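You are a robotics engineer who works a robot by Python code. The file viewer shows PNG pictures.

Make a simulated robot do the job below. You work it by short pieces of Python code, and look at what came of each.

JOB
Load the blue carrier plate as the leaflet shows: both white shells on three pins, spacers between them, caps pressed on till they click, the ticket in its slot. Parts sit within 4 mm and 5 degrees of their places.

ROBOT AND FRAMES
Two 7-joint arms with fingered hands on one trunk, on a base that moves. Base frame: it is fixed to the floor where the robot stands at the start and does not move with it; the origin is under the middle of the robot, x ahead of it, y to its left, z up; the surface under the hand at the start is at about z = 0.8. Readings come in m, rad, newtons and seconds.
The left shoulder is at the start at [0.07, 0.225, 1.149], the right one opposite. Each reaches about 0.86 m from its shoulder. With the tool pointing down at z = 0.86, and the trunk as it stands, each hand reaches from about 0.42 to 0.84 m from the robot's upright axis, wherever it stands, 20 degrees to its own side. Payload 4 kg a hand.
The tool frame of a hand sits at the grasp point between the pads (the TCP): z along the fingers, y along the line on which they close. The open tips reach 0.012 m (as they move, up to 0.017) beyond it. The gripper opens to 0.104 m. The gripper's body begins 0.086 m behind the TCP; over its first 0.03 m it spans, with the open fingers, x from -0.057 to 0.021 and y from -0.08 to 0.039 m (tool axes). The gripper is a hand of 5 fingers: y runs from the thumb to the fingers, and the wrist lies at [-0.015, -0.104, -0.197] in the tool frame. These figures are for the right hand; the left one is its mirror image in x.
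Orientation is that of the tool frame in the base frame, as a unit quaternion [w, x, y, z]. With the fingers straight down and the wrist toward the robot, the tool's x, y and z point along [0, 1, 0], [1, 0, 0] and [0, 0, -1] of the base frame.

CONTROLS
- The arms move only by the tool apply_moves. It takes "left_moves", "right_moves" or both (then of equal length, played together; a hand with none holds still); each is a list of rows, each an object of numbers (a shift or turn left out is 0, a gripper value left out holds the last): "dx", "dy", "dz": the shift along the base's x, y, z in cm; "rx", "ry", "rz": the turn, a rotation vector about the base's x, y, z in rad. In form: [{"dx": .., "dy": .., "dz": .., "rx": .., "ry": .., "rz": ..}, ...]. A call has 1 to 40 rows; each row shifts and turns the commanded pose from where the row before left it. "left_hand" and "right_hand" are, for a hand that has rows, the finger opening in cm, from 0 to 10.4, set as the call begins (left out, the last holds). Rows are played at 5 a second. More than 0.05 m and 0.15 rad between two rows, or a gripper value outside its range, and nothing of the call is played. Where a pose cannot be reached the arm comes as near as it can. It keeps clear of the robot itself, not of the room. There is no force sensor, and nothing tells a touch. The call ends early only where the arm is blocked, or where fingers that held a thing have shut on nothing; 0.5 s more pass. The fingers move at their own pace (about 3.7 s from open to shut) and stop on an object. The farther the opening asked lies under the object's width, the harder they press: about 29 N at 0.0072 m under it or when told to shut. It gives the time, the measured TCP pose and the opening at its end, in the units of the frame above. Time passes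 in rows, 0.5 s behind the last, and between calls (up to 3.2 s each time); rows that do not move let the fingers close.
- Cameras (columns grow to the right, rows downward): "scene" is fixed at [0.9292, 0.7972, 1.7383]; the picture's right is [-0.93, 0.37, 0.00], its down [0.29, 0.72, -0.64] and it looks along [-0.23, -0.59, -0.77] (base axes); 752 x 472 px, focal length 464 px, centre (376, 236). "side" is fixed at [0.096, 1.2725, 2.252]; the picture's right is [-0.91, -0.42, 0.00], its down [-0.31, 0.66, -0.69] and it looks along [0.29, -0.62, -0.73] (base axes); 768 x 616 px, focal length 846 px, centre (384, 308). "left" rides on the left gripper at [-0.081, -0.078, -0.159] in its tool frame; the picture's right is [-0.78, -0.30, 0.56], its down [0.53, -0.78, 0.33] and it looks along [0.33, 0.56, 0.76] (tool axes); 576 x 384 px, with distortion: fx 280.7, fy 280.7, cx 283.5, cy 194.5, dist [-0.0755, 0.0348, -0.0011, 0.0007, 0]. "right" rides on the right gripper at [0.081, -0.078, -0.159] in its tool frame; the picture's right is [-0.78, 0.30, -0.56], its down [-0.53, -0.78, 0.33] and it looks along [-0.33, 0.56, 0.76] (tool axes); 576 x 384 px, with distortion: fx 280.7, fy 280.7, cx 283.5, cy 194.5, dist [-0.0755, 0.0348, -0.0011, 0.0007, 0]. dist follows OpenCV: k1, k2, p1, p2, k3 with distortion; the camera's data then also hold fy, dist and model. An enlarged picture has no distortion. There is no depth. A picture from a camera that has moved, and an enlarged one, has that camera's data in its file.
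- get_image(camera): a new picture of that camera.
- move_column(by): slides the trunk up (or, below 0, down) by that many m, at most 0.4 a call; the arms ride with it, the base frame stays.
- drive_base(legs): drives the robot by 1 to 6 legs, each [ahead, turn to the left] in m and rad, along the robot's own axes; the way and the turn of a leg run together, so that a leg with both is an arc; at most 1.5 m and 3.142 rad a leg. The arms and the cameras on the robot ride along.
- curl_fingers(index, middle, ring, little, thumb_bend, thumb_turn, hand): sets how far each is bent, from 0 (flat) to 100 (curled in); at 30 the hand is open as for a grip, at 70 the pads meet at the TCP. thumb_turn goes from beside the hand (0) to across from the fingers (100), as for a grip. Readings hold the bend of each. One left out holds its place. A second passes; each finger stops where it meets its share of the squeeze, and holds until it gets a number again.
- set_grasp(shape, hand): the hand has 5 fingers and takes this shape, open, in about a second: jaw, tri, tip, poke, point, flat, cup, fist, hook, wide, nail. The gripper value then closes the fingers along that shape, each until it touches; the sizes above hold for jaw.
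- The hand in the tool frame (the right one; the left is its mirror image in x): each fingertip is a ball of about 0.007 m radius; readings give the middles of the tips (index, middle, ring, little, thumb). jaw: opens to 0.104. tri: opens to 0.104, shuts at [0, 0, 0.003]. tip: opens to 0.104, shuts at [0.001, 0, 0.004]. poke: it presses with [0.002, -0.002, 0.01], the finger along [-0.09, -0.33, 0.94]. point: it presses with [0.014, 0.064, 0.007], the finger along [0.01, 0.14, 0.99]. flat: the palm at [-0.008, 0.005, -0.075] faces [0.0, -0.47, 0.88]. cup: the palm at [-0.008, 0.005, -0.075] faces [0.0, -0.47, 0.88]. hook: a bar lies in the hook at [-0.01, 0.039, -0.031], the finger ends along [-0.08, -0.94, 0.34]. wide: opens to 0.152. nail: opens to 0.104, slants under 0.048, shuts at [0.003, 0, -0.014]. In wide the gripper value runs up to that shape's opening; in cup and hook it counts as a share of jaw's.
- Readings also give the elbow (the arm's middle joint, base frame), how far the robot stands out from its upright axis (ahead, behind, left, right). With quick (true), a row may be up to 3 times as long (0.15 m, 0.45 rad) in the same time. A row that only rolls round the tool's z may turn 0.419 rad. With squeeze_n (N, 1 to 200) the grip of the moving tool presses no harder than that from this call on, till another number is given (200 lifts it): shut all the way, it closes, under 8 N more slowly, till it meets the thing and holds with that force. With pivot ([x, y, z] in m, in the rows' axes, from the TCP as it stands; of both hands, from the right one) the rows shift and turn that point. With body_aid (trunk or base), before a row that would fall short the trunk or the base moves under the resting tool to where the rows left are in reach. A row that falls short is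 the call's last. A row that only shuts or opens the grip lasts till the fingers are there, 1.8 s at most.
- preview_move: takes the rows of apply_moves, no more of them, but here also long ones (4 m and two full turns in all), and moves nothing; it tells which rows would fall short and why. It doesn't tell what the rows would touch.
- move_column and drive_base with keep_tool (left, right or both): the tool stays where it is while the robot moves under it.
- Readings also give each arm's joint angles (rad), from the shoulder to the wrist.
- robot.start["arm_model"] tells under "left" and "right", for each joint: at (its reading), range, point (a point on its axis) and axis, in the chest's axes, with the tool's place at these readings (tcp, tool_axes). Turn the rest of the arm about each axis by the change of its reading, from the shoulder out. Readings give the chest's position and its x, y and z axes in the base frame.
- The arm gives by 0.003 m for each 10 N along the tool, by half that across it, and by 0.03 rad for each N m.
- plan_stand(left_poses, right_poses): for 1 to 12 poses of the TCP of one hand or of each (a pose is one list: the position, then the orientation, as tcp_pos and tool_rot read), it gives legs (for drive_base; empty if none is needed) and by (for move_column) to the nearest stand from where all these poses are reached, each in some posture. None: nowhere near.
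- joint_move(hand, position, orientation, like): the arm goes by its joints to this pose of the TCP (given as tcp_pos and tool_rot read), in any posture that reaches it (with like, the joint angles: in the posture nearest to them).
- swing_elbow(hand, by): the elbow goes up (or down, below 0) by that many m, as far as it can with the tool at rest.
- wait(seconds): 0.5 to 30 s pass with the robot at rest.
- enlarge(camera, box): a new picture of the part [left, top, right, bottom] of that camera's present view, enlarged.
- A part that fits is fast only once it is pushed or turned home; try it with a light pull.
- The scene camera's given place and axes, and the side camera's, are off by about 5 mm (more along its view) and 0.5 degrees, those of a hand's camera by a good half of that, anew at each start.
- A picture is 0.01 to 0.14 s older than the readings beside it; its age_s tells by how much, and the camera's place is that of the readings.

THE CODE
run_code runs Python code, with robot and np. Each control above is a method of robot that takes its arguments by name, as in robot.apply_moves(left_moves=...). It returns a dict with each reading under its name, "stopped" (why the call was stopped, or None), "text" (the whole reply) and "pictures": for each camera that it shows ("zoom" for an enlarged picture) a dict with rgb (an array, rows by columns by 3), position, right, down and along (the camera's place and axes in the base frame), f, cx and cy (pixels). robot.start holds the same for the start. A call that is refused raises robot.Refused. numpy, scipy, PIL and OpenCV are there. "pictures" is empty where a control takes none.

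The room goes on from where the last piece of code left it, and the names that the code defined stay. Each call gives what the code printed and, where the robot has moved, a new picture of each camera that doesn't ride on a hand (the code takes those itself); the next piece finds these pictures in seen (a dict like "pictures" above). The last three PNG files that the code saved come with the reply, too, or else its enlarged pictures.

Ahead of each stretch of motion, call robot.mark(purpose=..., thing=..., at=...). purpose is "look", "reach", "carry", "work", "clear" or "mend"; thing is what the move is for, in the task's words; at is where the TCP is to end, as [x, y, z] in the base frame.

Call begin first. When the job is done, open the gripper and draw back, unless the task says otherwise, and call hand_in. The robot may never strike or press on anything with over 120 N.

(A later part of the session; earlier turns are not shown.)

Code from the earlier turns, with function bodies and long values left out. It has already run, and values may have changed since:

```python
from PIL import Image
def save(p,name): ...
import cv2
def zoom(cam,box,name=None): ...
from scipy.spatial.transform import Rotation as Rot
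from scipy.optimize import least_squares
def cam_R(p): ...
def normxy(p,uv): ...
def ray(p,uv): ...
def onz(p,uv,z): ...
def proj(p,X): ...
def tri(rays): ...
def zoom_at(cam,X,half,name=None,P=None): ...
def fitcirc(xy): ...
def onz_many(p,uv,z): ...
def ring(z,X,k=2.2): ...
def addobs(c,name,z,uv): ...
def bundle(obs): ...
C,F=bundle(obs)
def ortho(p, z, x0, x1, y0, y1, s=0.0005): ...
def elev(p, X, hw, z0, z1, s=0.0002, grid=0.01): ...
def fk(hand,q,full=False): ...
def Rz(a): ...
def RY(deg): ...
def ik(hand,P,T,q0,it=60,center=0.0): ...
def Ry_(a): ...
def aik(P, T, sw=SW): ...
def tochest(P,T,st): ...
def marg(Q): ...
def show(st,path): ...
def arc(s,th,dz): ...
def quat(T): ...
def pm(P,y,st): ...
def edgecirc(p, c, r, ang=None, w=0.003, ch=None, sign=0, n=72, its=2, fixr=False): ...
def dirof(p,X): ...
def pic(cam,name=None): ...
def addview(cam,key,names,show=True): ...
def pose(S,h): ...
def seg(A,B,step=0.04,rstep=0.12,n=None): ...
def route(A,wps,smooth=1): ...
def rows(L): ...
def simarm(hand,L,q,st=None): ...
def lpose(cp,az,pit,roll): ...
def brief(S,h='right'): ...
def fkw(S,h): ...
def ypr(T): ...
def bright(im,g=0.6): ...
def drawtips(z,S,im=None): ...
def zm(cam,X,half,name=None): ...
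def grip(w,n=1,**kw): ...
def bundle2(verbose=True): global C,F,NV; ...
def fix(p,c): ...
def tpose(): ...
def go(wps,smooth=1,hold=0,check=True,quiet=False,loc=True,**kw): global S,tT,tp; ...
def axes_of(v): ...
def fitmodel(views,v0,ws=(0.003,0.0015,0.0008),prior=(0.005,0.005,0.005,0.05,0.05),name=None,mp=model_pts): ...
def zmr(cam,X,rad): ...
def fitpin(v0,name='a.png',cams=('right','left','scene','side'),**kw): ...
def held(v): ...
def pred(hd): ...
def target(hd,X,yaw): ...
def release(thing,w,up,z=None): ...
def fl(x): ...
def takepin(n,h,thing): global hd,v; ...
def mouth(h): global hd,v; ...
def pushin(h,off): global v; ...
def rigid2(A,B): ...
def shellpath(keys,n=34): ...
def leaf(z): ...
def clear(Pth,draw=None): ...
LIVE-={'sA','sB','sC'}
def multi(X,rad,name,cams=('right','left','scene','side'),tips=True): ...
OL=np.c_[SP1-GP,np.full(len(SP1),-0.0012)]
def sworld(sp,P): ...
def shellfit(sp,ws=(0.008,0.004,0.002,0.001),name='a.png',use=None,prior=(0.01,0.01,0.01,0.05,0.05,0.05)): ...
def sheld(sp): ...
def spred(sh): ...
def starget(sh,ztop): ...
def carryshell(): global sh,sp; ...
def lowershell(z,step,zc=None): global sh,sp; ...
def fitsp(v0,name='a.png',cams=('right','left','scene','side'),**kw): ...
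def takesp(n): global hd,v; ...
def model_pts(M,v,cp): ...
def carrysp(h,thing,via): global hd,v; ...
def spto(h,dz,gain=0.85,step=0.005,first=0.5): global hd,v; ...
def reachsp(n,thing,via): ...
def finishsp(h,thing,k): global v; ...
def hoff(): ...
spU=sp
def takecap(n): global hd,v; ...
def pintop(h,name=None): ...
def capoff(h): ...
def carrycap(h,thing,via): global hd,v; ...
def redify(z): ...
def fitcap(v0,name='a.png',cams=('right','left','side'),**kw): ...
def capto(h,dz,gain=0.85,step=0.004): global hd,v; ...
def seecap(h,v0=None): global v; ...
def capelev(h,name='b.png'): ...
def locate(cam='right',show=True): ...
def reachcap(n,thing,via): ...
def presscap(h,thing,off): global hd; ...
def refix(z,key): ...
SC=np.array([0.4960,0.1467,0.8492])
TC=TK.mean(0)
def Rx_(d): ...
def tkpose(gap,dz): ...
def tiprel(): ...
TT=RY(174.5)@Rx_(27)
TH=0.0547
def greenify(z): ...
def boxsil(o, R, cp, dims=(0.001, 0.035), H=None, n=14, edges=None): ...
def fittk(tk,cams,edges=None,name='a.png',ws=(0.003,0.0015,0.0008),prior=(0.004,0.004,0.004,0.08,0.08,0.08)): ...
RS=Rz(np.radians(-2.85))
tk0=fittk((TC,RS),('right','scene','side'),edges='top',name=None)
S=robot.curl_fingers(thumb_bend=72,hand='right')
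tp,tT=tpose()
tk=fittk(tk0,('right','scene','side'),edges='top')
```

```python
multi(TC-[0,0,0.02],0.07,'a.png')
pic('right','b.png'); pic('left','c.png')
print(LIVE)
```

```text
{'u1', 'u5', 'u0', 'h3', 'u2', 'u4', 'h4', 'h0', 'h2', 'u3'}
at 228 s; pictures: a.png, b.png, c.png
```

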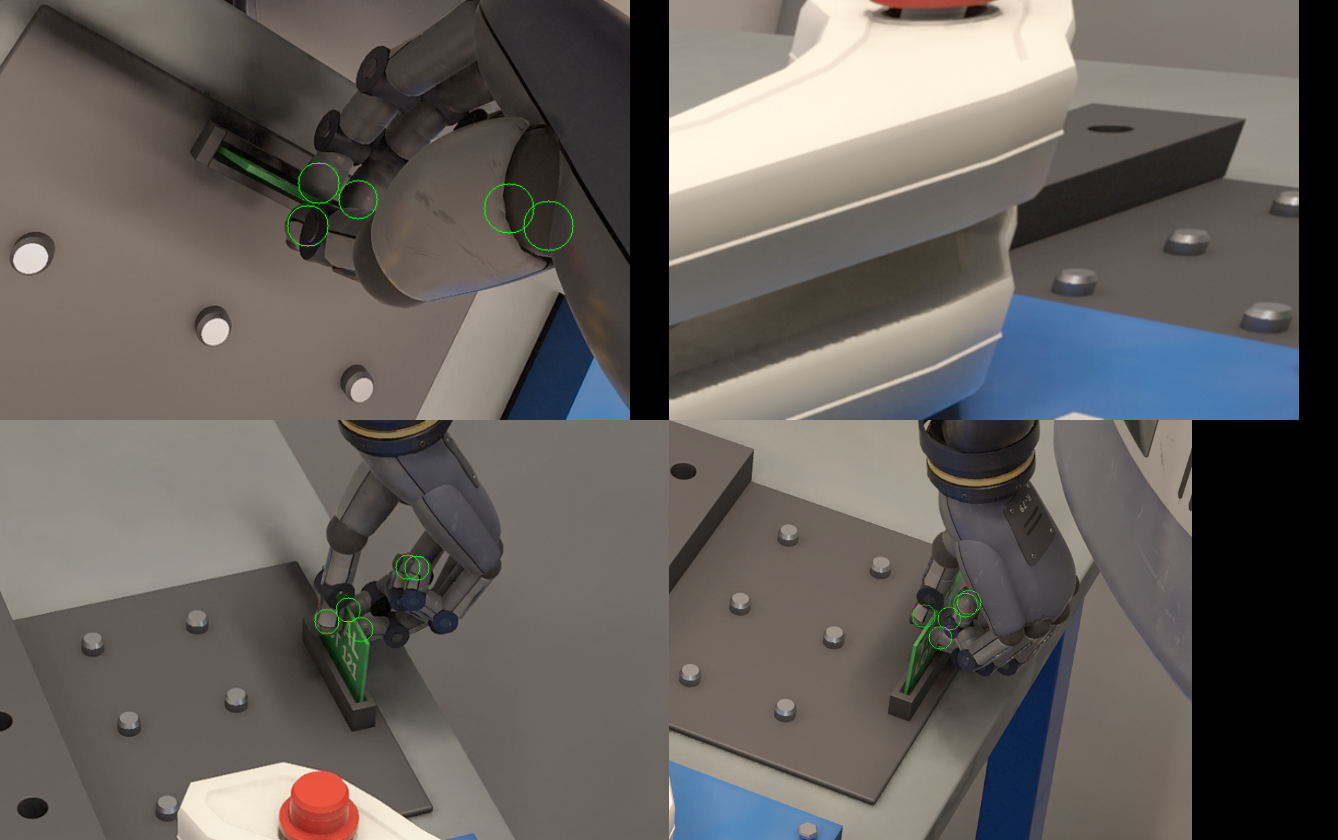

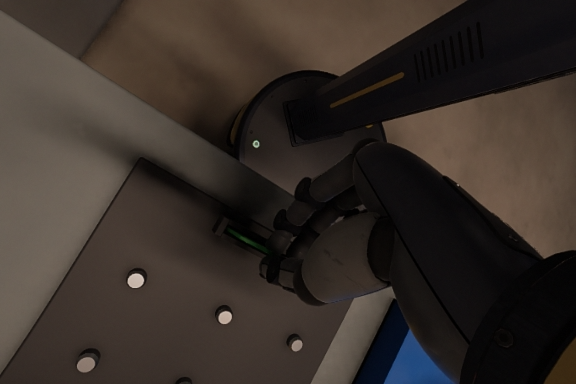

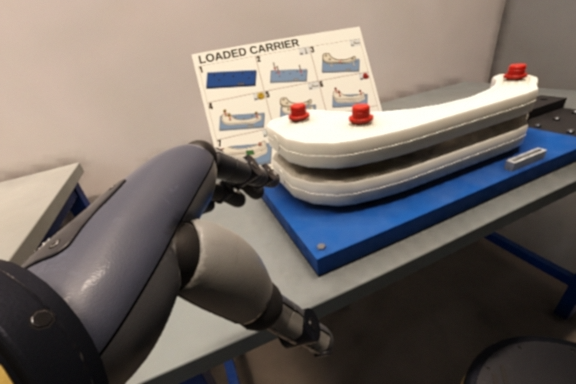

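```python
p0,T0=tp.copy(),tT.copy()
tgt=p0+[-0.0005,0,0.060]
robot.mark(purpose='carry',thing='ticket',at=[float(SC[0]-0.008),float(SC[1]-0.002),0.870])
go([(p0+[-0.0005,0,0.020],T0,0.005),(tgt,T0,0.012)],smooth=1)
print(S['right_finger bend'] if 'right_finger bend' in S else [ (k,S[k]) for k in S if 'bend' in k])
tkg=(tp+tT@T0.T@(tk[0]-p0),tT@T0.T@tk[1])
multi(tkg[0]-[0,0,0.025],0.07,'b.png',cams=('right','scene','side'))
tk1=fittk(tkg,('right','scene','side'),edges=None,name='a.png'); print(tkg[0],tk1[0])
```

```text
locate right ['u0', 'u1', 'u2', 'u3', 'u4', 'u5'] shift [ 1.1 -1.2 -0.7] [-0.1 -0.2 -0.1] max res 0.9
t 230.7 rows 9 stopped None | tcp [ 0.47   -0.1866  0.903 ] err [ 0.4 -0.9 -1.2] rot [ 1.2 -0.9 -0.5] w 0.0
  tips [[0.0053, -0.0039, -0.0033], [-0.0099, 0.0, -0.004], [-0.0256, -0.0067, -0.0559], [-0.0348, -0.0082, -0.0618], [0.0006, -0.0154, 0.0039]] q [-1.16  0.02  0.52  2.25  0.6  -1.35 -2.74] el [0.2041, -0.2519, 1.2559] trunk 0.042
[('left_bend', [30.0, 30.0, 30.0, 30.0, 30.0, 97.0]), ('right_bend', [75.0, 74.0, 95.0, 97.0, 68.0, 100.0])]
fit [ 0.474  -0.1809  0.9222 -0.1406 -0.0751  0.0027] [(16, 0.28), (26, 0.12), (21, 0.23)]
ticket turn deg [-7.  -7.6  0.9]
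[ 0.4772 -0.183   0.9213] [ 0.474  -0.1809  0.9222]
at 231 s; pictures: scene, side, b.png, a.png
```

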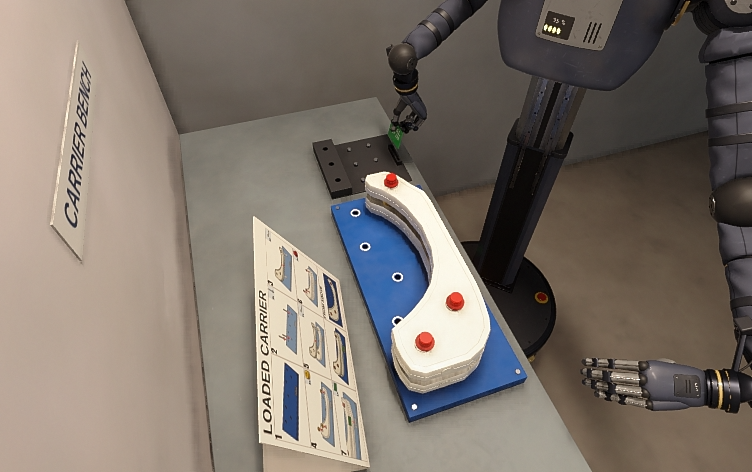

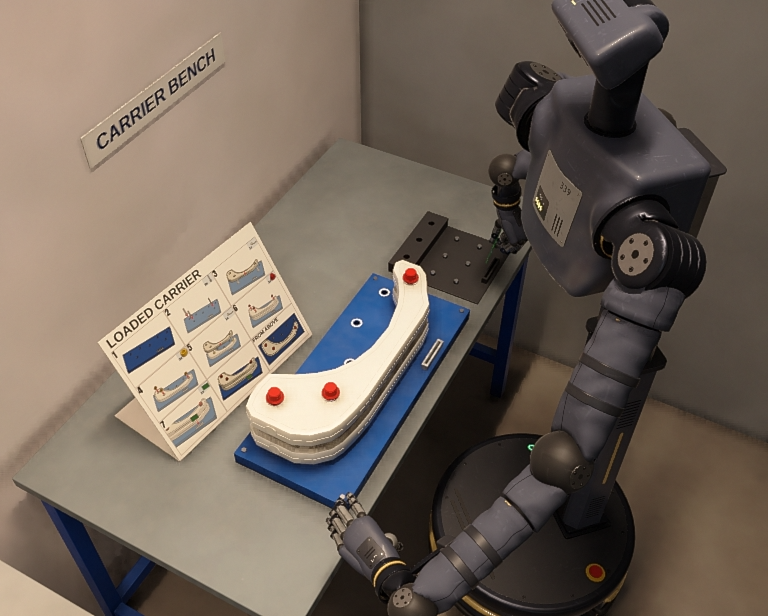

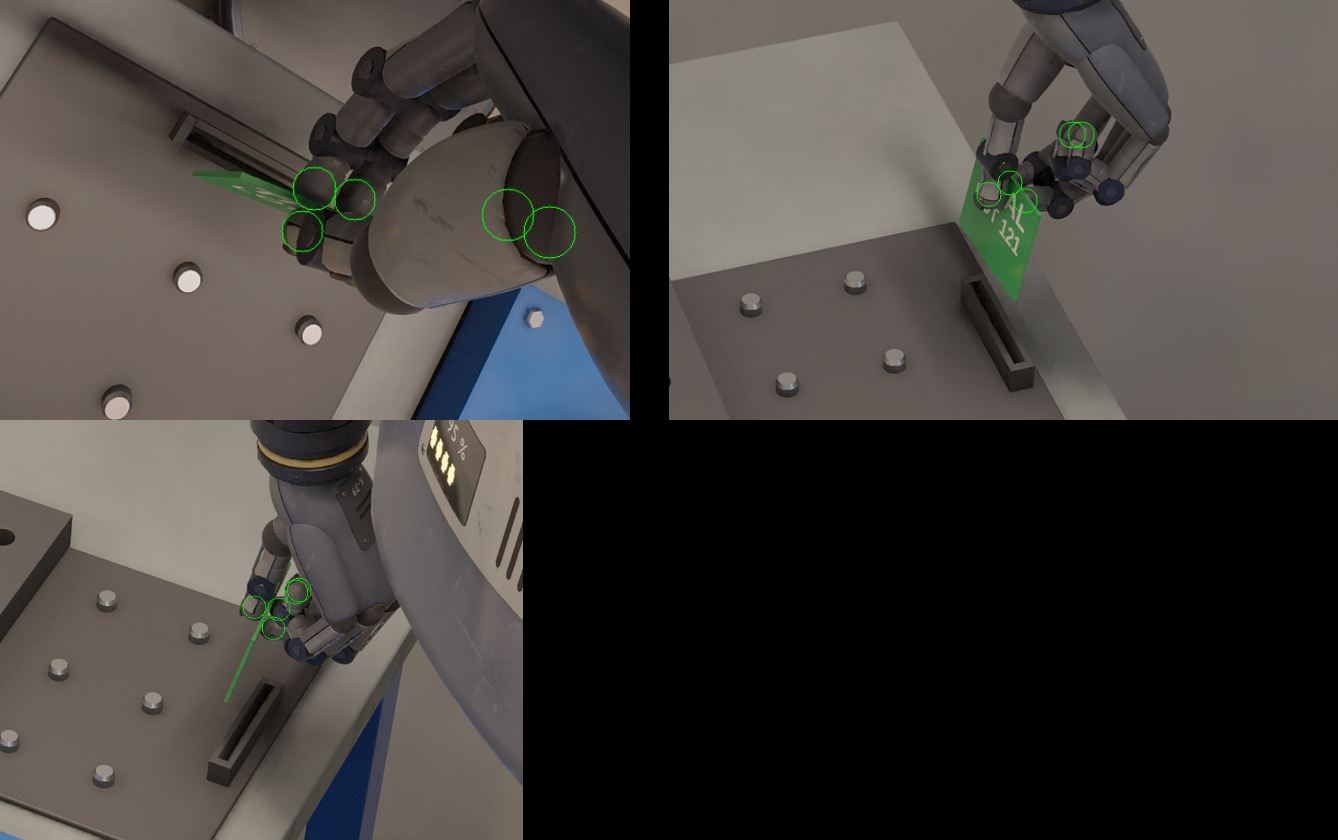

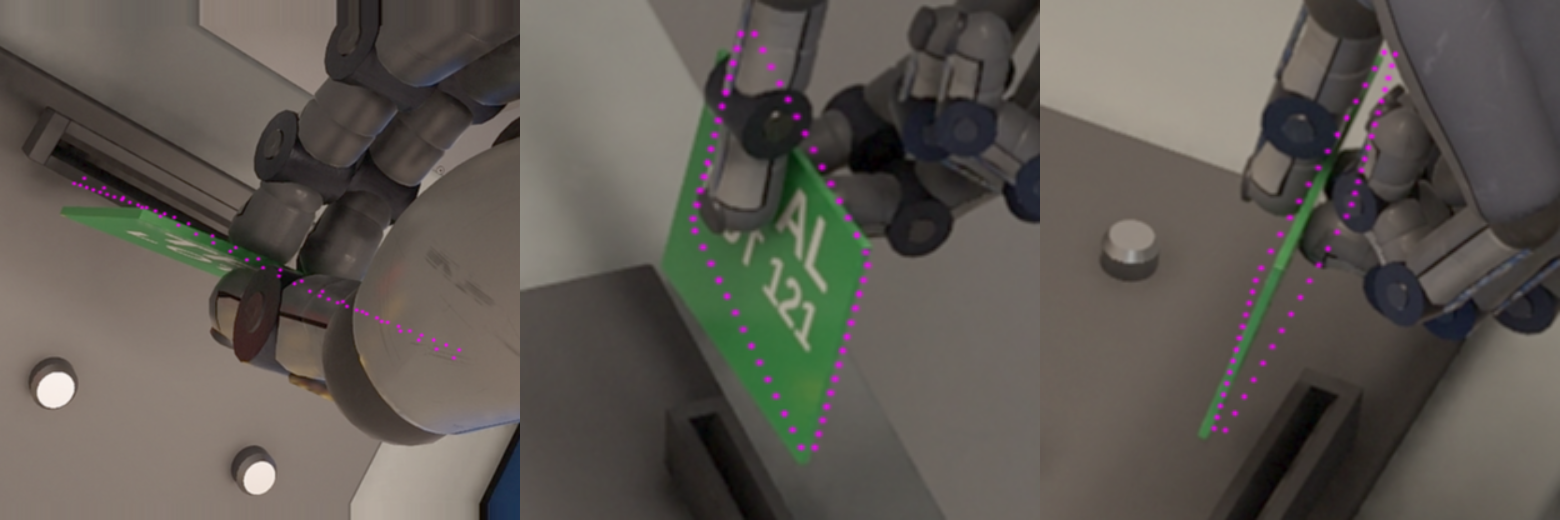

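```python
c=tkg[0]-[0,0,0.03]
ZS={k:zmr(k,c,0.055) for k in ('right','scene','side')}
for k,n in zip(ZS,'abc'): Image.fromarray(bright(ZS[k]['rgb'])).save(n+'.png'); print(k,ZS[k]['rgb'].shape)
```

```text
right (384, 576, 3)
scene (472, 752, 3)
side (616, 768, 3)
at 231 s; pictures: a.png, b.png, c.png
```

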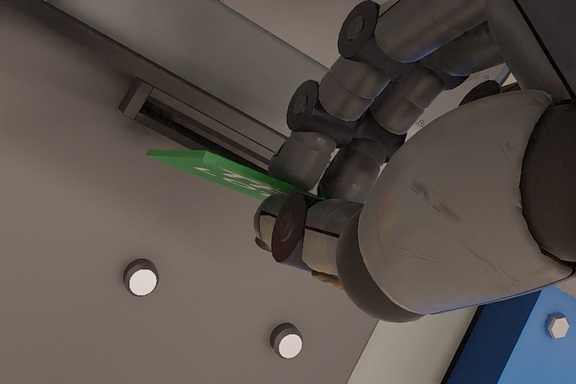

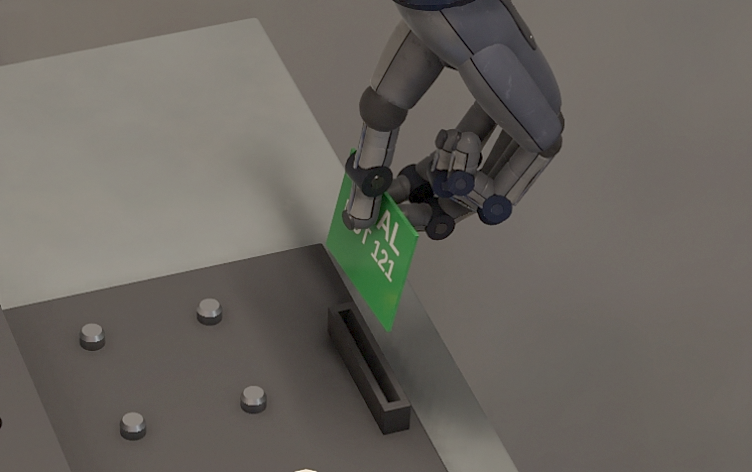

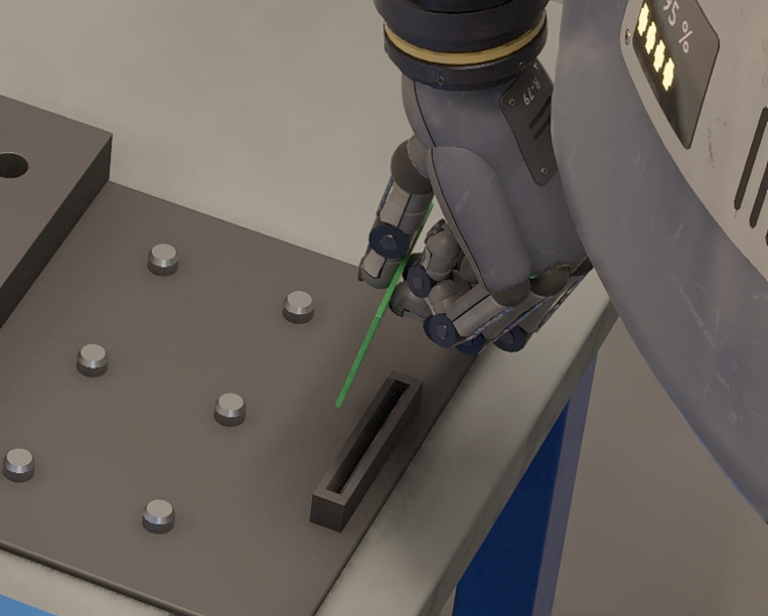

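```python
def cornerfit(obs,ZS,g):
    def res(v):
        R=Rot.from_rotvec(v[3:]).as_matrix()@g[1]
        return np.ravel([proj(ZS[k],v[:3]+R@np.array(m))-np.array(u) for k,m,u in obs])
    s=least_squares(res,np.r_[g[0],0,0,0],x_scale=[.001]*3+[.02]*3); print('res',s.fun.round(1))
    t=(s.x[:3],Rot.from_rotvec(s.x[3:]).as_matrix()@g[1]); print(t[0],np.degrees(Rot.from_matrix(RS.T@t[1]).as_rotvec()).round(1)); return t
obs=[('right',(0,-.035,-TH),(147,152)),('right',(0,-.035,0),(205,155)),
     ('scene',(0,-.035,0),(353,150)),('scene',(0,.035,0),(417,235)),('scene',(0,.035,-TH),(389,330)),('scene',(.001,-.035,-TH),(326,247)),
     ('side',(0,.035,0),(378,316)),('side',(0,.035,-TH),(338,407))]
t_=cornerfit(obs,ZS,tkg)
tk1=fittk(t_,('right','scene','side'),ws=(0.0015,0.0008,0.0006)); print(tk1[0])
tips=np.array(S['right_fingertips'])[[0,1,4]]@tT.T+tp
print('tips in ticket frame',((tips-tk1[0])@tk1[1]*1000).round(1))
rel=(tT.T@(tk1[0]-tp),tT.T@tk1[1]); Tn=RS@rel[1].T; print('tool for vertical ticket',ypr(Tn),Tn.round(3))
```

```text
res [ 1.5  0.5 -1.5 -0.7 -0.5 -1.5  0.3 -0.3  0.8  1.1 -0.3 -2.4 -0.5  0.8 -1.2  1.4]
[ 0.4746 -0.1846  0.9186] [  0.1 -12.    5.5]
fit [ 0.4752 -0.1846  0.9178 -0.012   0.0021 -0.009 ] [(25, 0.08), (43, 0.15), (48, 0.14)]
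ticket turn deg [ -0.7 -11.9   5. ]
[ 0.4752 -0.1846  0.9178]
tips in ticket frame [[ -6.   -7.1  -9.2]
 [ -7.9   8.5  -9.5]
 [  7.5  -4.1 -13.1]]
tool for vertical ticket (np.float64(169.62), array([256.6, -49.7])) [[-0.181 -0.949  0.257]
 [-0.984  0.174 -0.05 ]
 [ 0.003 -0.261 -0.965]]
at 231 s; pictures: a.png
```

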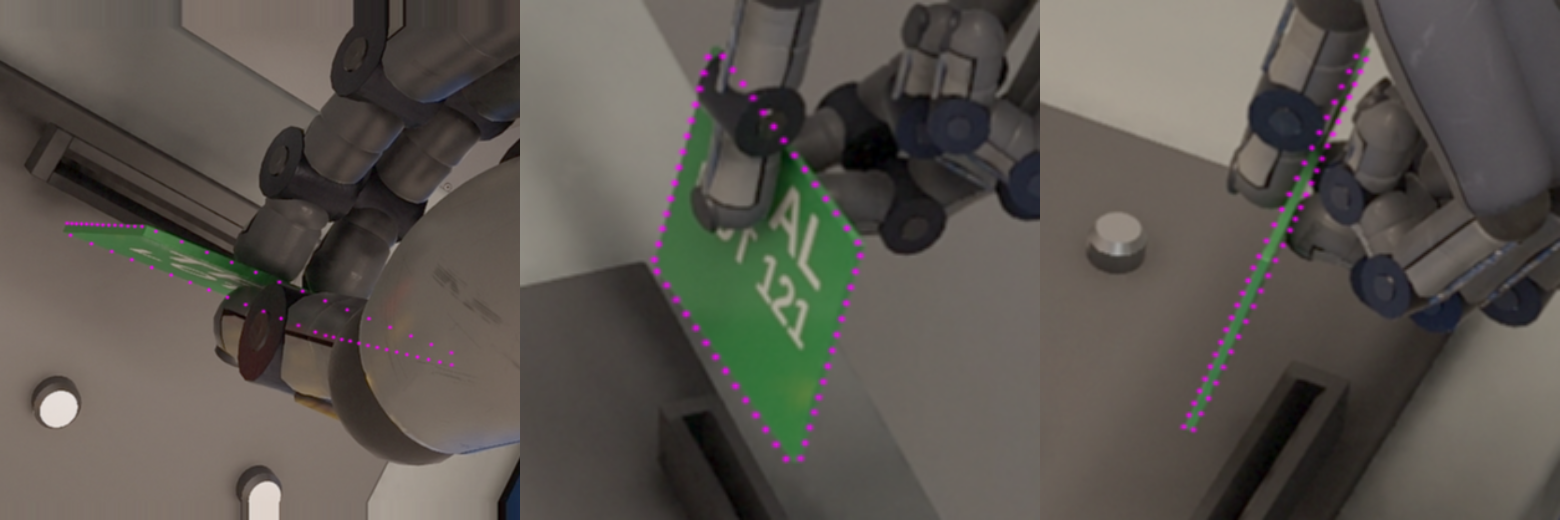

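```python
c=tk1[0]+[0,0,0.03]
Z2={k:zmr(k,c,0.06) for k in ('right','scene','side')}
for k,n in zip(('right','scene','side'),'abc'):
    z=Z2[k]; im=cv2.resize(bright(z['rgb']),None,fx=1.6,fy=1.6,interpolation=cv2.INTER_CUBIC)
    for x in (0,0.01,0.02,0.03,0.04):
        for h in np.arange(-0.02,0.101,0.01):
            u=proj(z,tk1[0]+tk1[1]@np.array([x,-0.004,h]))*1.6+0.3
            if np.all(np.abs(u)<3000):
                cv2.circle(im,tuple(int(a) for a in u),2,(0,255,255) if x!=0.03 else (255,0,0),-1)
                if x==0.04: cv2.putText(im,'%d'%round(h*1000),(int(u[0])-28,int(u[1])),0,0.4,(255,255,0),1)
    Image.fromarray(im).save(n+'.png')
```

```text
at 231 s; pictures: a.png, b.png, c.png
```

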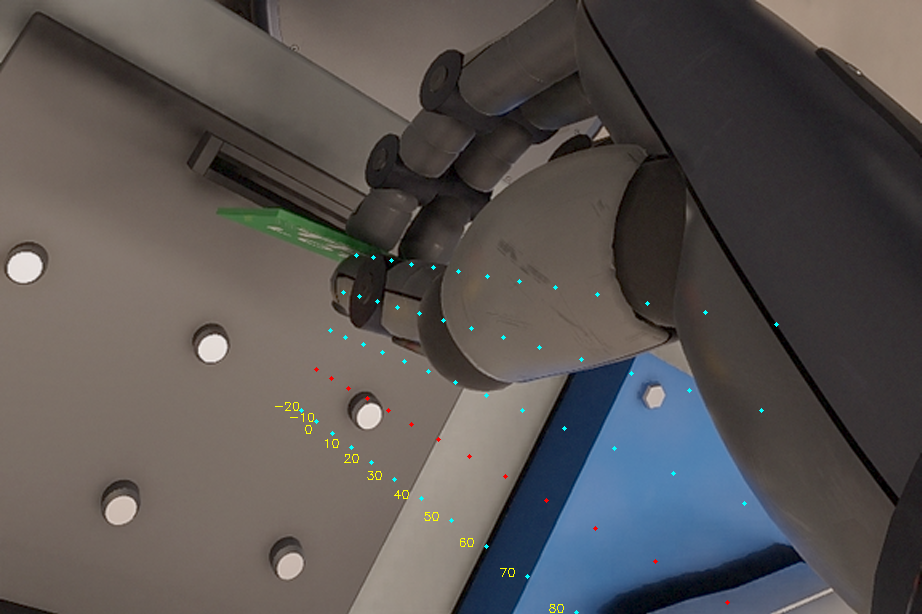

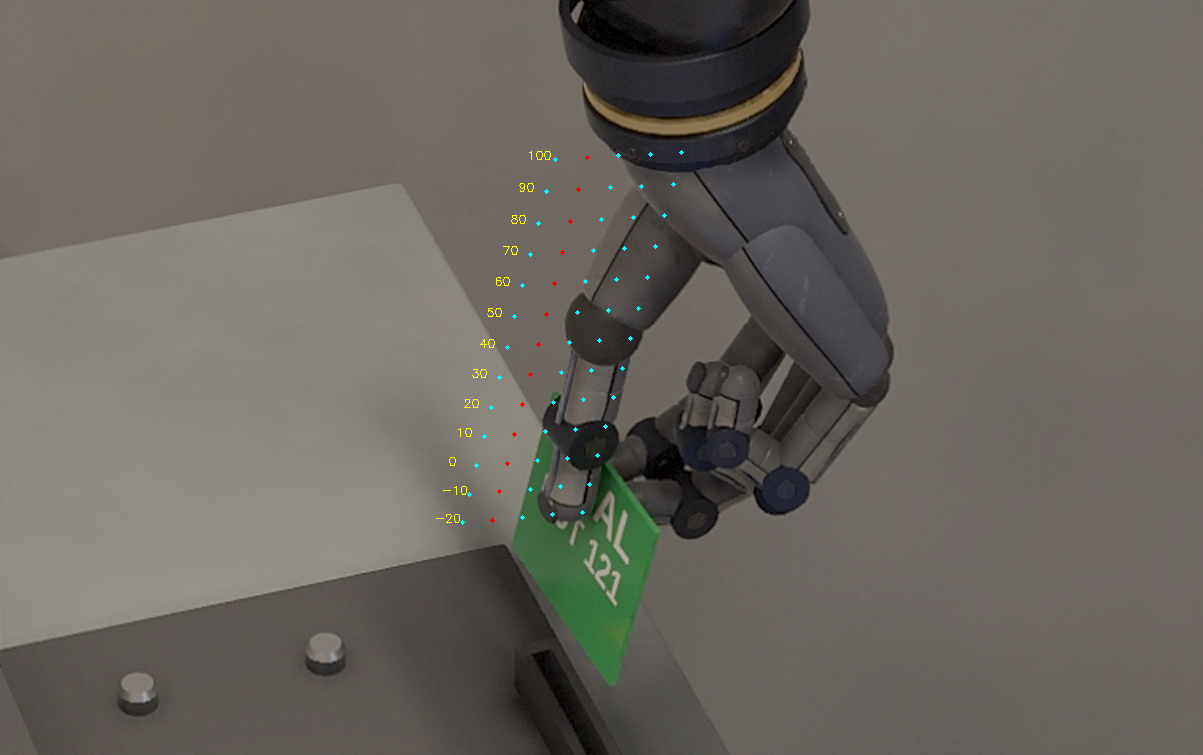

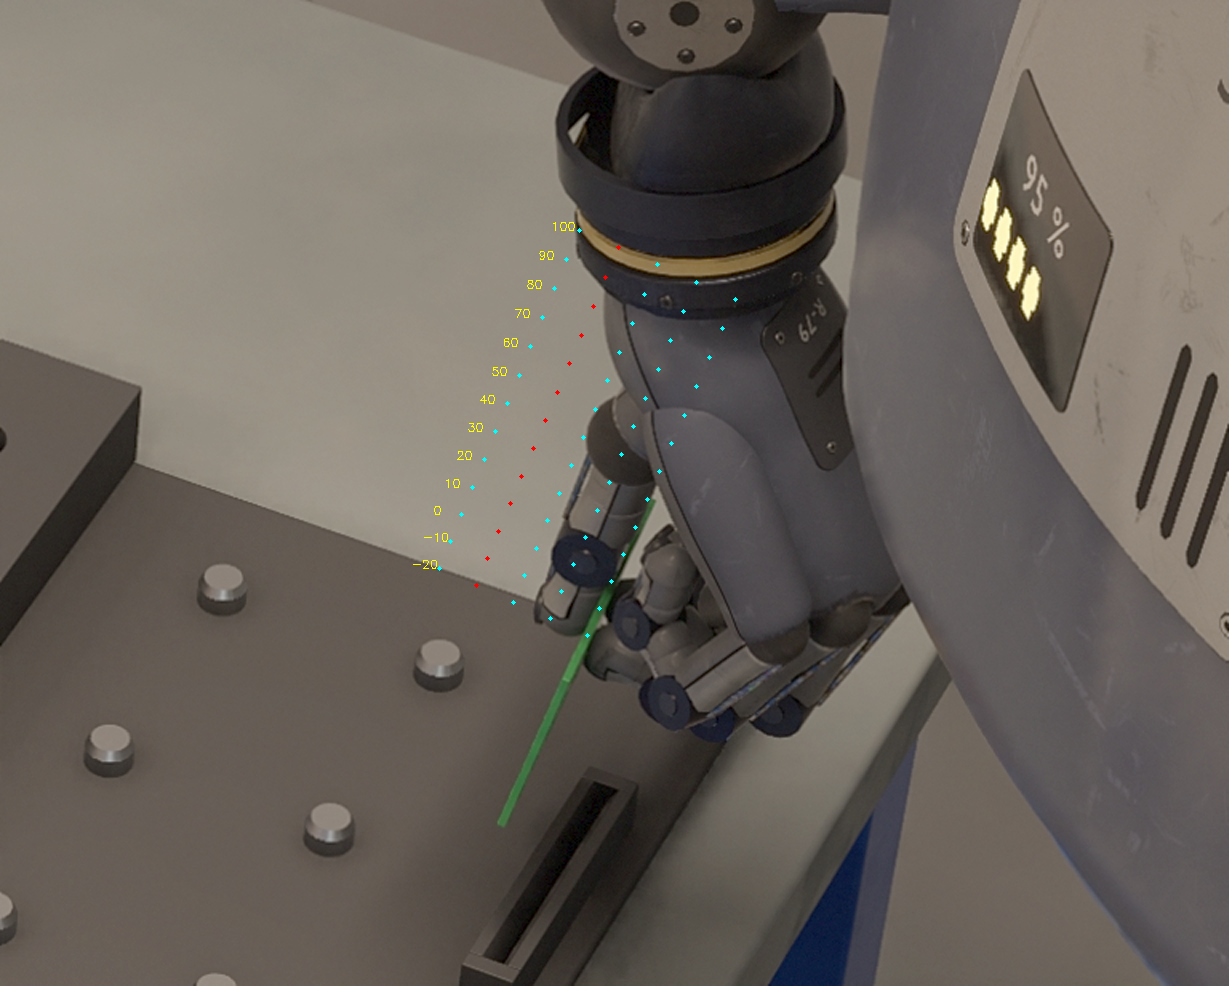

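```python
def toolfor(bottom,R,rel):
    T=R@rel[1].T; top=np.array(bottom)+R@np.array([0,0,TH]); return top-T@rel[0],T
pA,TA=toolfor(SC+[-0.006,-0.06,0.024],RS,rel); pB,TB=toolfor(SC+[-0.0005,0,0.009],RS,rel)
print(pA,pB)
wps=[(pA,TA,0.03,0.05),(pB+[0,-0.008,0.004],TB,0.018),(pB,TB,0.005)]
L=route(tpose(),wps,1); print(len(L),robot.preview_move(right_moves=rows(L))['text'])
print([ (j['range']) for j in robot.start['arm_model']['right']['joints']] if 'joints' in robot.start['arm_model']['right'] else robot.start['arm_model']['right'].keys())
o=sworld(spU,OL); o=np.array(o); 
for y in np.arange(0,0.25,0.02):
    m=np.abs(o[:,1]-y)<0.01
    if m.any(): print(round(y,2),o[m,0].min().round(4),end=' | ')
```

```text
[0.4817 0.0856 0.9145] [0.4872 0.1456 0.8995]
16 every row is in reach
right fingertips at the last pose, as now bent (base frame): [[0.489, 0.142, 0.904], [0.488, 0.159, 0.904], [0.484, 0.175, 0.956], [0.486, 0.186, 0.962], [0.502, 0.146, 0.9]]
dict_keys(['at', 'range', 'point', 'axis', 'slides', 'tcp', 'tool_axes'])
0.0 0.6065 | 0.02 0.574 | 0.04 0.641 | 0.06 0.5546 | 0.08 0.5441 | 0.1 0.5301 | 0.14 0.5281 | 0.2 0.5793 | 0.22 0.5314 |
at 231 s; pictures: scene, side
```

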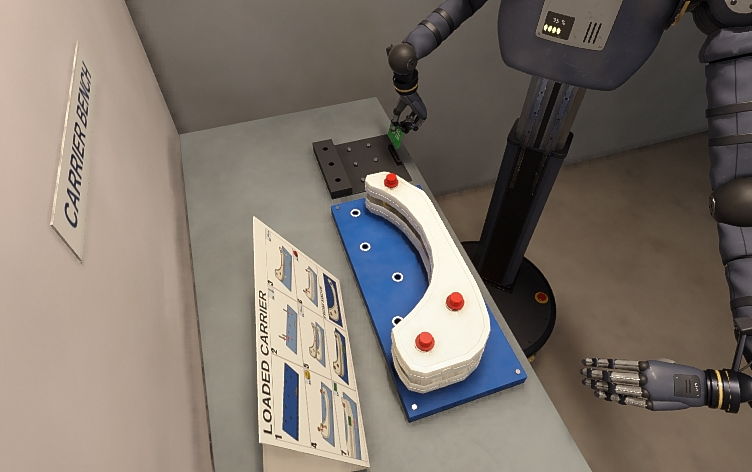

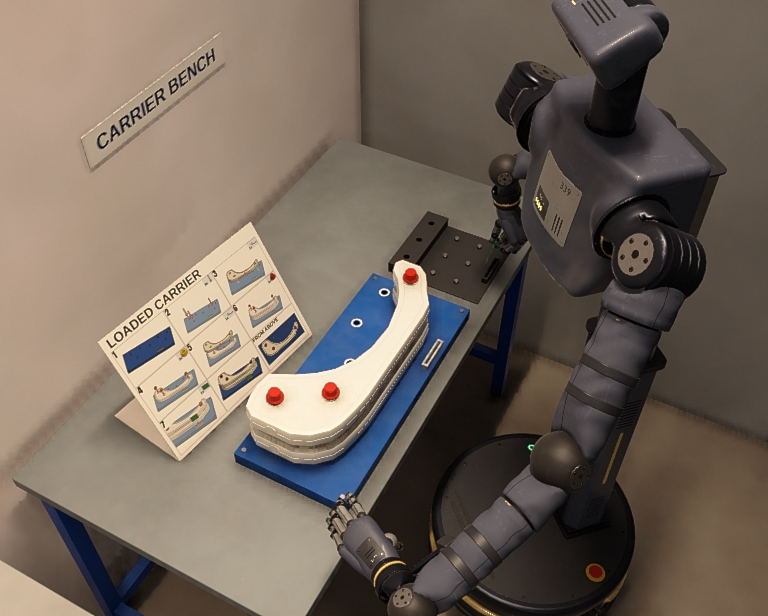

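```python
robot.mark(purpose='carry',thing='ticket',at=[float(a) for a in pB-[0,0,0.0245]])
go(wps,smooth=1)
locate('left')
tkg=(tp+tT@rel[0],tT@rel[1])
multi(SC+[0,0,0.025],0.06,'b.png',cams=('right','left','side','scene'),tips=False)
tk2=fittk(tkg,('right','left','side'),ws=(0.002,0.001,0.0007),name='a.png'); print(tkg[0],tk2[0])
def botrel(t): return [((t[0]+t[1]@np.array([0,s*0.035,-TH])-SC)@RS*1000).round(1).tolist() for s in (-1,1)]
print(botrel(tkg),botrel(tk2))
```

```text
locate right [] shift [0. 0. 0.] [0. 0. 0.] max res None
t 234.2 rows 15 stopped None | tcp [0.4882 0.1475 0.901 ] err [0.9 1.8 1.5] rot [-1.1  4.3 -1.2] w 0.0
  tips [[0.0053, -0.0039, -0.0033], [-0.0099, 0.0, -0.004], [-0.0256, -0.0067, -0.0559], [-0.0348, -0.0082, -0.0618], [0.0006, -0.0154, 0.0039]] q [-0.22  0.26 -0.38  2.04  0.54 -1.8  -1.69] el [0.4231, -0.1322, 1.0859] trunk 0.042
fit [0.4965 0.1473 0.9144 0.0085 0.0012 0.0045] [(28, 0.12), (47, 0.1), (31, 0.14)]
ticket turn deg [0.4 0.3 0.2]
[0.4965 0.1485 0.9144] [0.4965 0.1473 0.9144]
[[0.1, -33.2, 10.5], [0.2, 36.8, 10.4]] [[0.3, -34.0, 10.3], [0.0, 36.0, 10.8]]
at 234 s; pictures: scene, side, b.png, a.png
```

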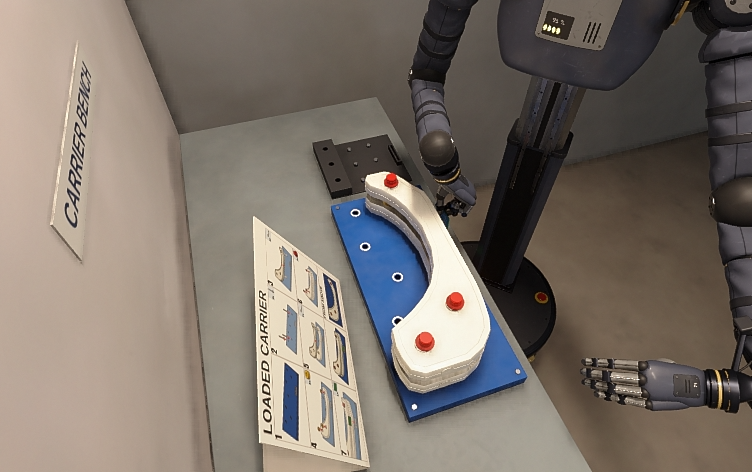

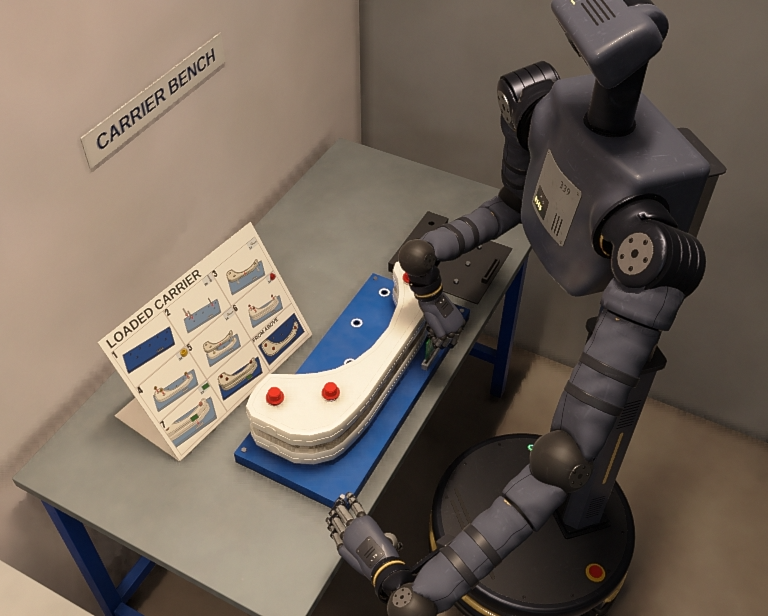

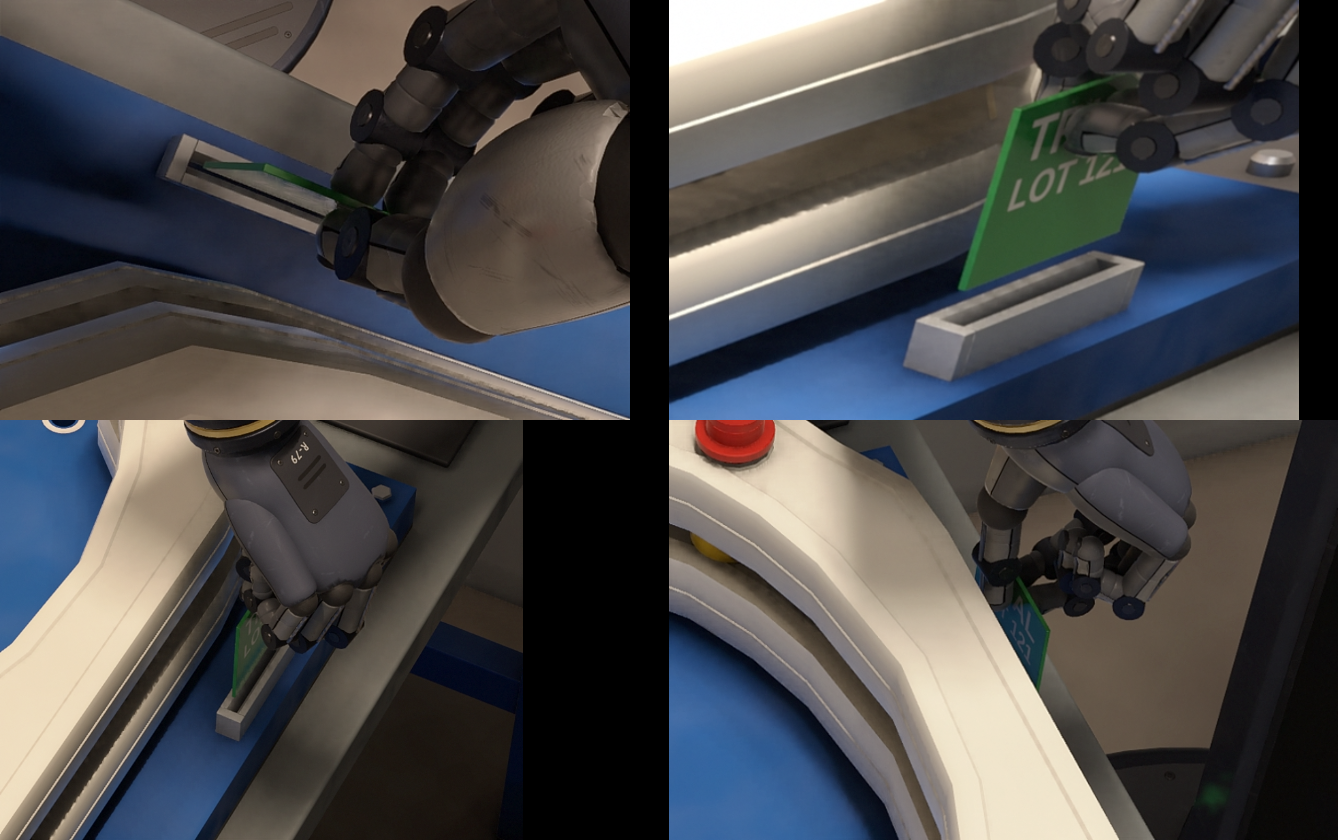

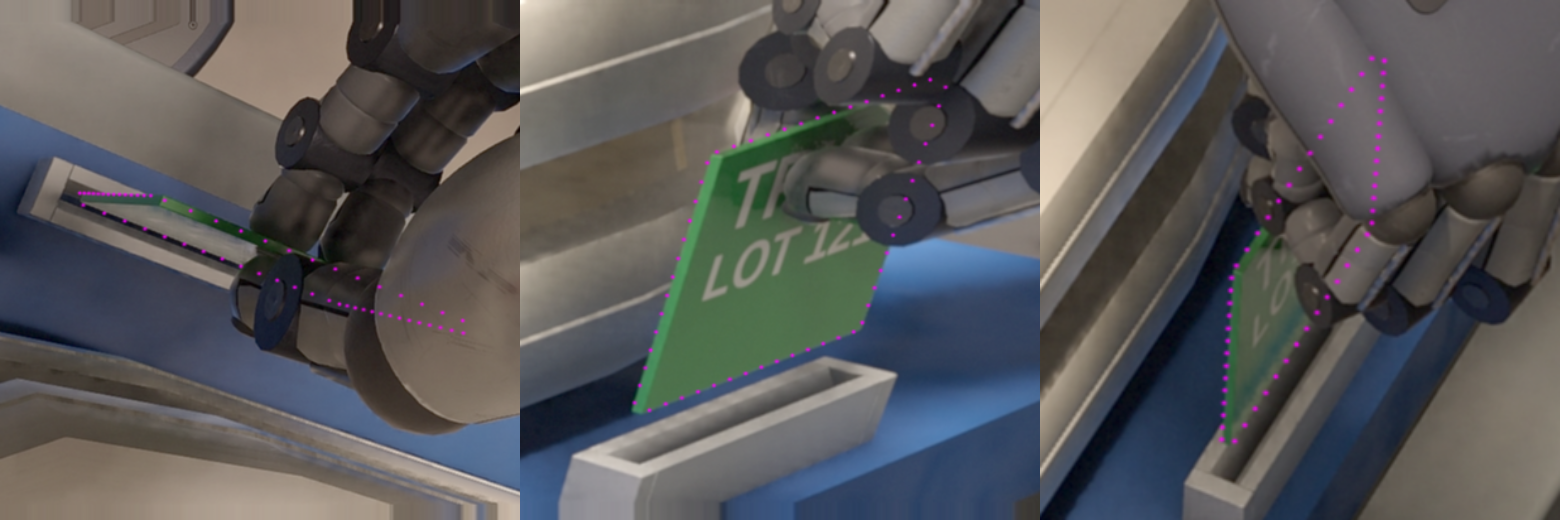

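```python
def slotview(t,name='a.png',rad=0.012):
    out=[]; ZZ={}
    for k,s in (('right',-1),('left',-1),('left',1),('side',1)):
        c=SC+RS@np.array([0,s*0.036,0.003]); z=zmr(k,c,0.015); ZZ[k,s]=z
        u0=proj(z,c); r=rad*z['f']/((c-z['position'])@z['along']); sc=320/r
        M=np.array([[sc,0,320-sc*u0[0]],[0,sc,320-sc*u0[1]]]); im=cv2.warpAffine(bright(z['rgb']),M,(640,640),flags=cv2.INTER_CUBIC)
        P=lambda X:tuple(int(round(a)) for a in M@np.r_[proj(z,X),1])
        for x in(-.00335,.00335):
            for y in (0.036,0.030,0.024): cv2.circle(im,P(SC+RS@np.array([x,s*y,0])),3,(255,0,0),-1)
        if t is not None:
            for x in(-.001,.001):
                for h in (0,0.005,0.01,0.015,0.02,0.025): cv2.circle(im,P(t[0]+t[1]@np.array([x,s*0.035,-TH+h])),2,(255,0,255),-1)
        out.append(im); ZZ[k,s]=(z,M)
    Image.fromarray(np.vstack([np.hstack(out[:2]),np.hstack(out[2:])])).save(name); return ZZ
ZZ=slotview(tk2)
```

```text
at 234 s; pictures: a.png
```

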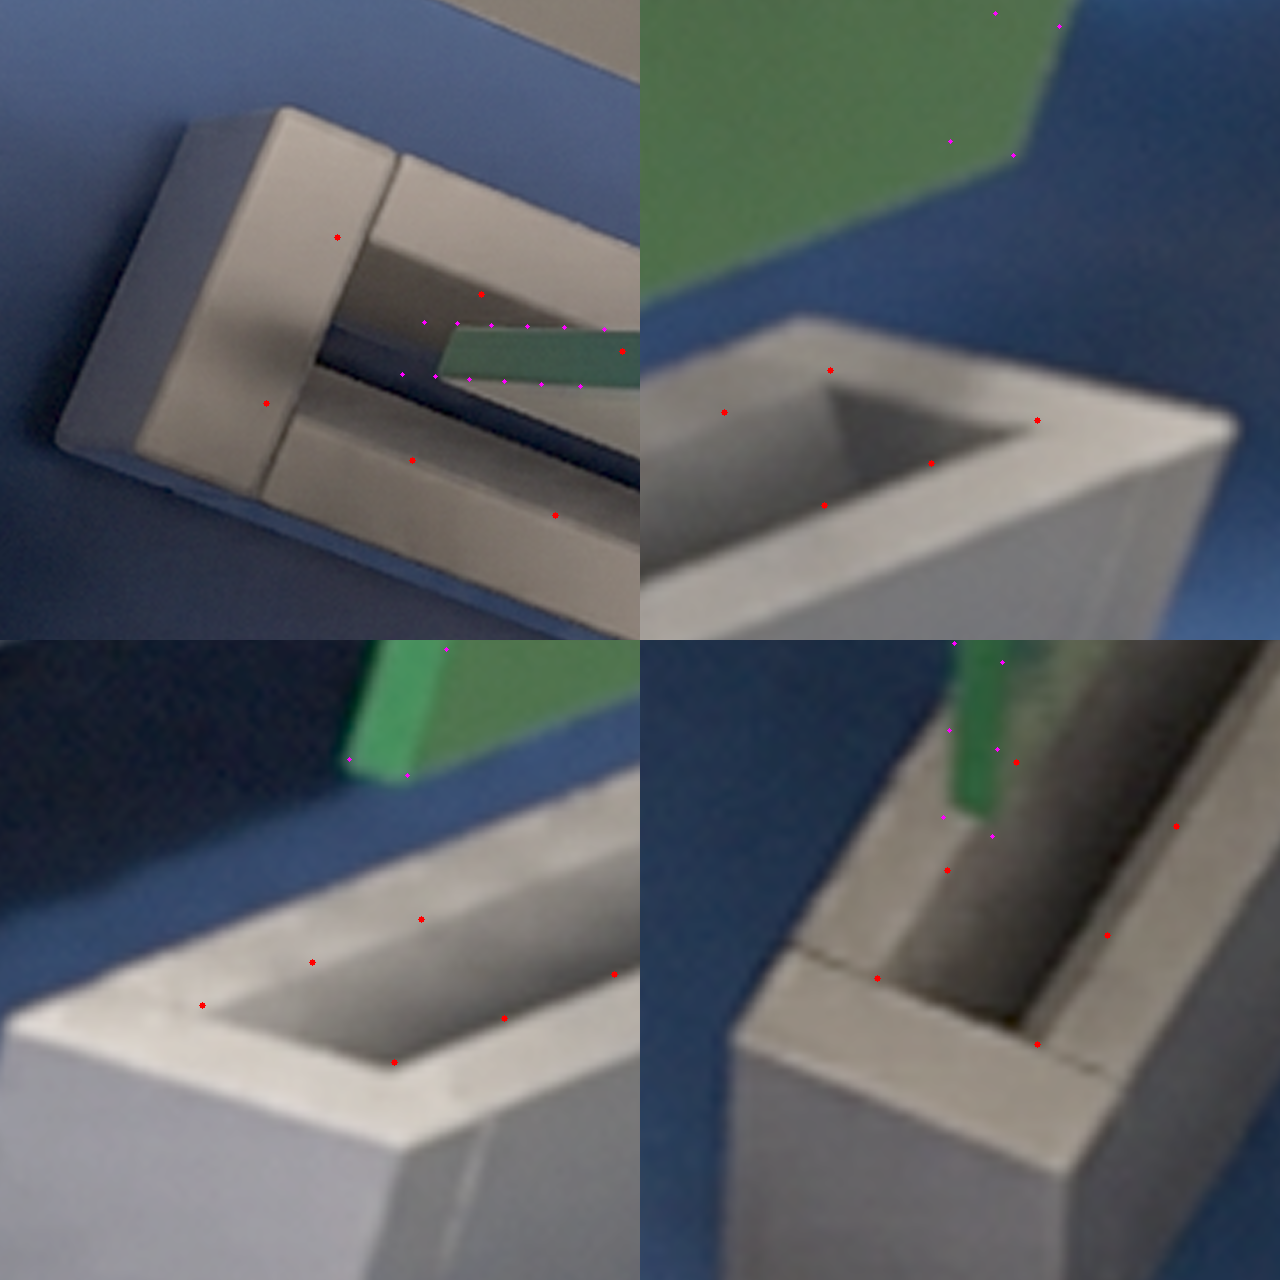

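```python
go([(tp+RS@np.array([-0.0001,-0.0007,-0.0085]),tT,0.003)],smooth=0); locate('left')
tkg=(tp+tT@rel[0],tT@rel[1])
tk3=fittk((tk2[0]+[0,-0.0007,-0.0085],tk2[1]),('left','side','scene'),ws=(0.002,0.001,0.0007),name='b.png'); print(botrel(tkg),botrel(tk3))
ZZ=slotview(tk3)
```

```text
locate right [] shift [0. 0. 0.] [0. 0. 0.] max res None
t 235.2 rows 3 stopped None | tcp [0.4882 0.1471 0.8923] err [ 0.2  0.3 -0.3] rot [1.5 0.  0.8] w 0.0
  tips [[0.0053, -0.0039, -0.0033], [-0.0099, 0.0, -0.004], [-0.0256, -0.0067, -0.0559], [-0.0348, -0.0082, -0.0618], [0.0006, -0.0154, 0.0039]] q [-0.22  0.26 -0.38  2.02  0.54 -1.77 -1.7 ] el [0.4218, -0.1333, 1.0835] trunk 0.042
fit [ 0.4962  0.1471  0.9064 -0.0055  0.0025 -0.0096] [(39, 0.19), (31, 0.12), (28, 0.16)]
ticket turn deg [ 0.1  0.5 -0.4]
[[0.2, -33.5, 1.7], [0.2, 36.5, 1.7]] [[-0.5, -34.5, 2.4], [-0.1, 35.5, 2.5]]
at 235 s; pictures: scene, side, b.png, a.png
```

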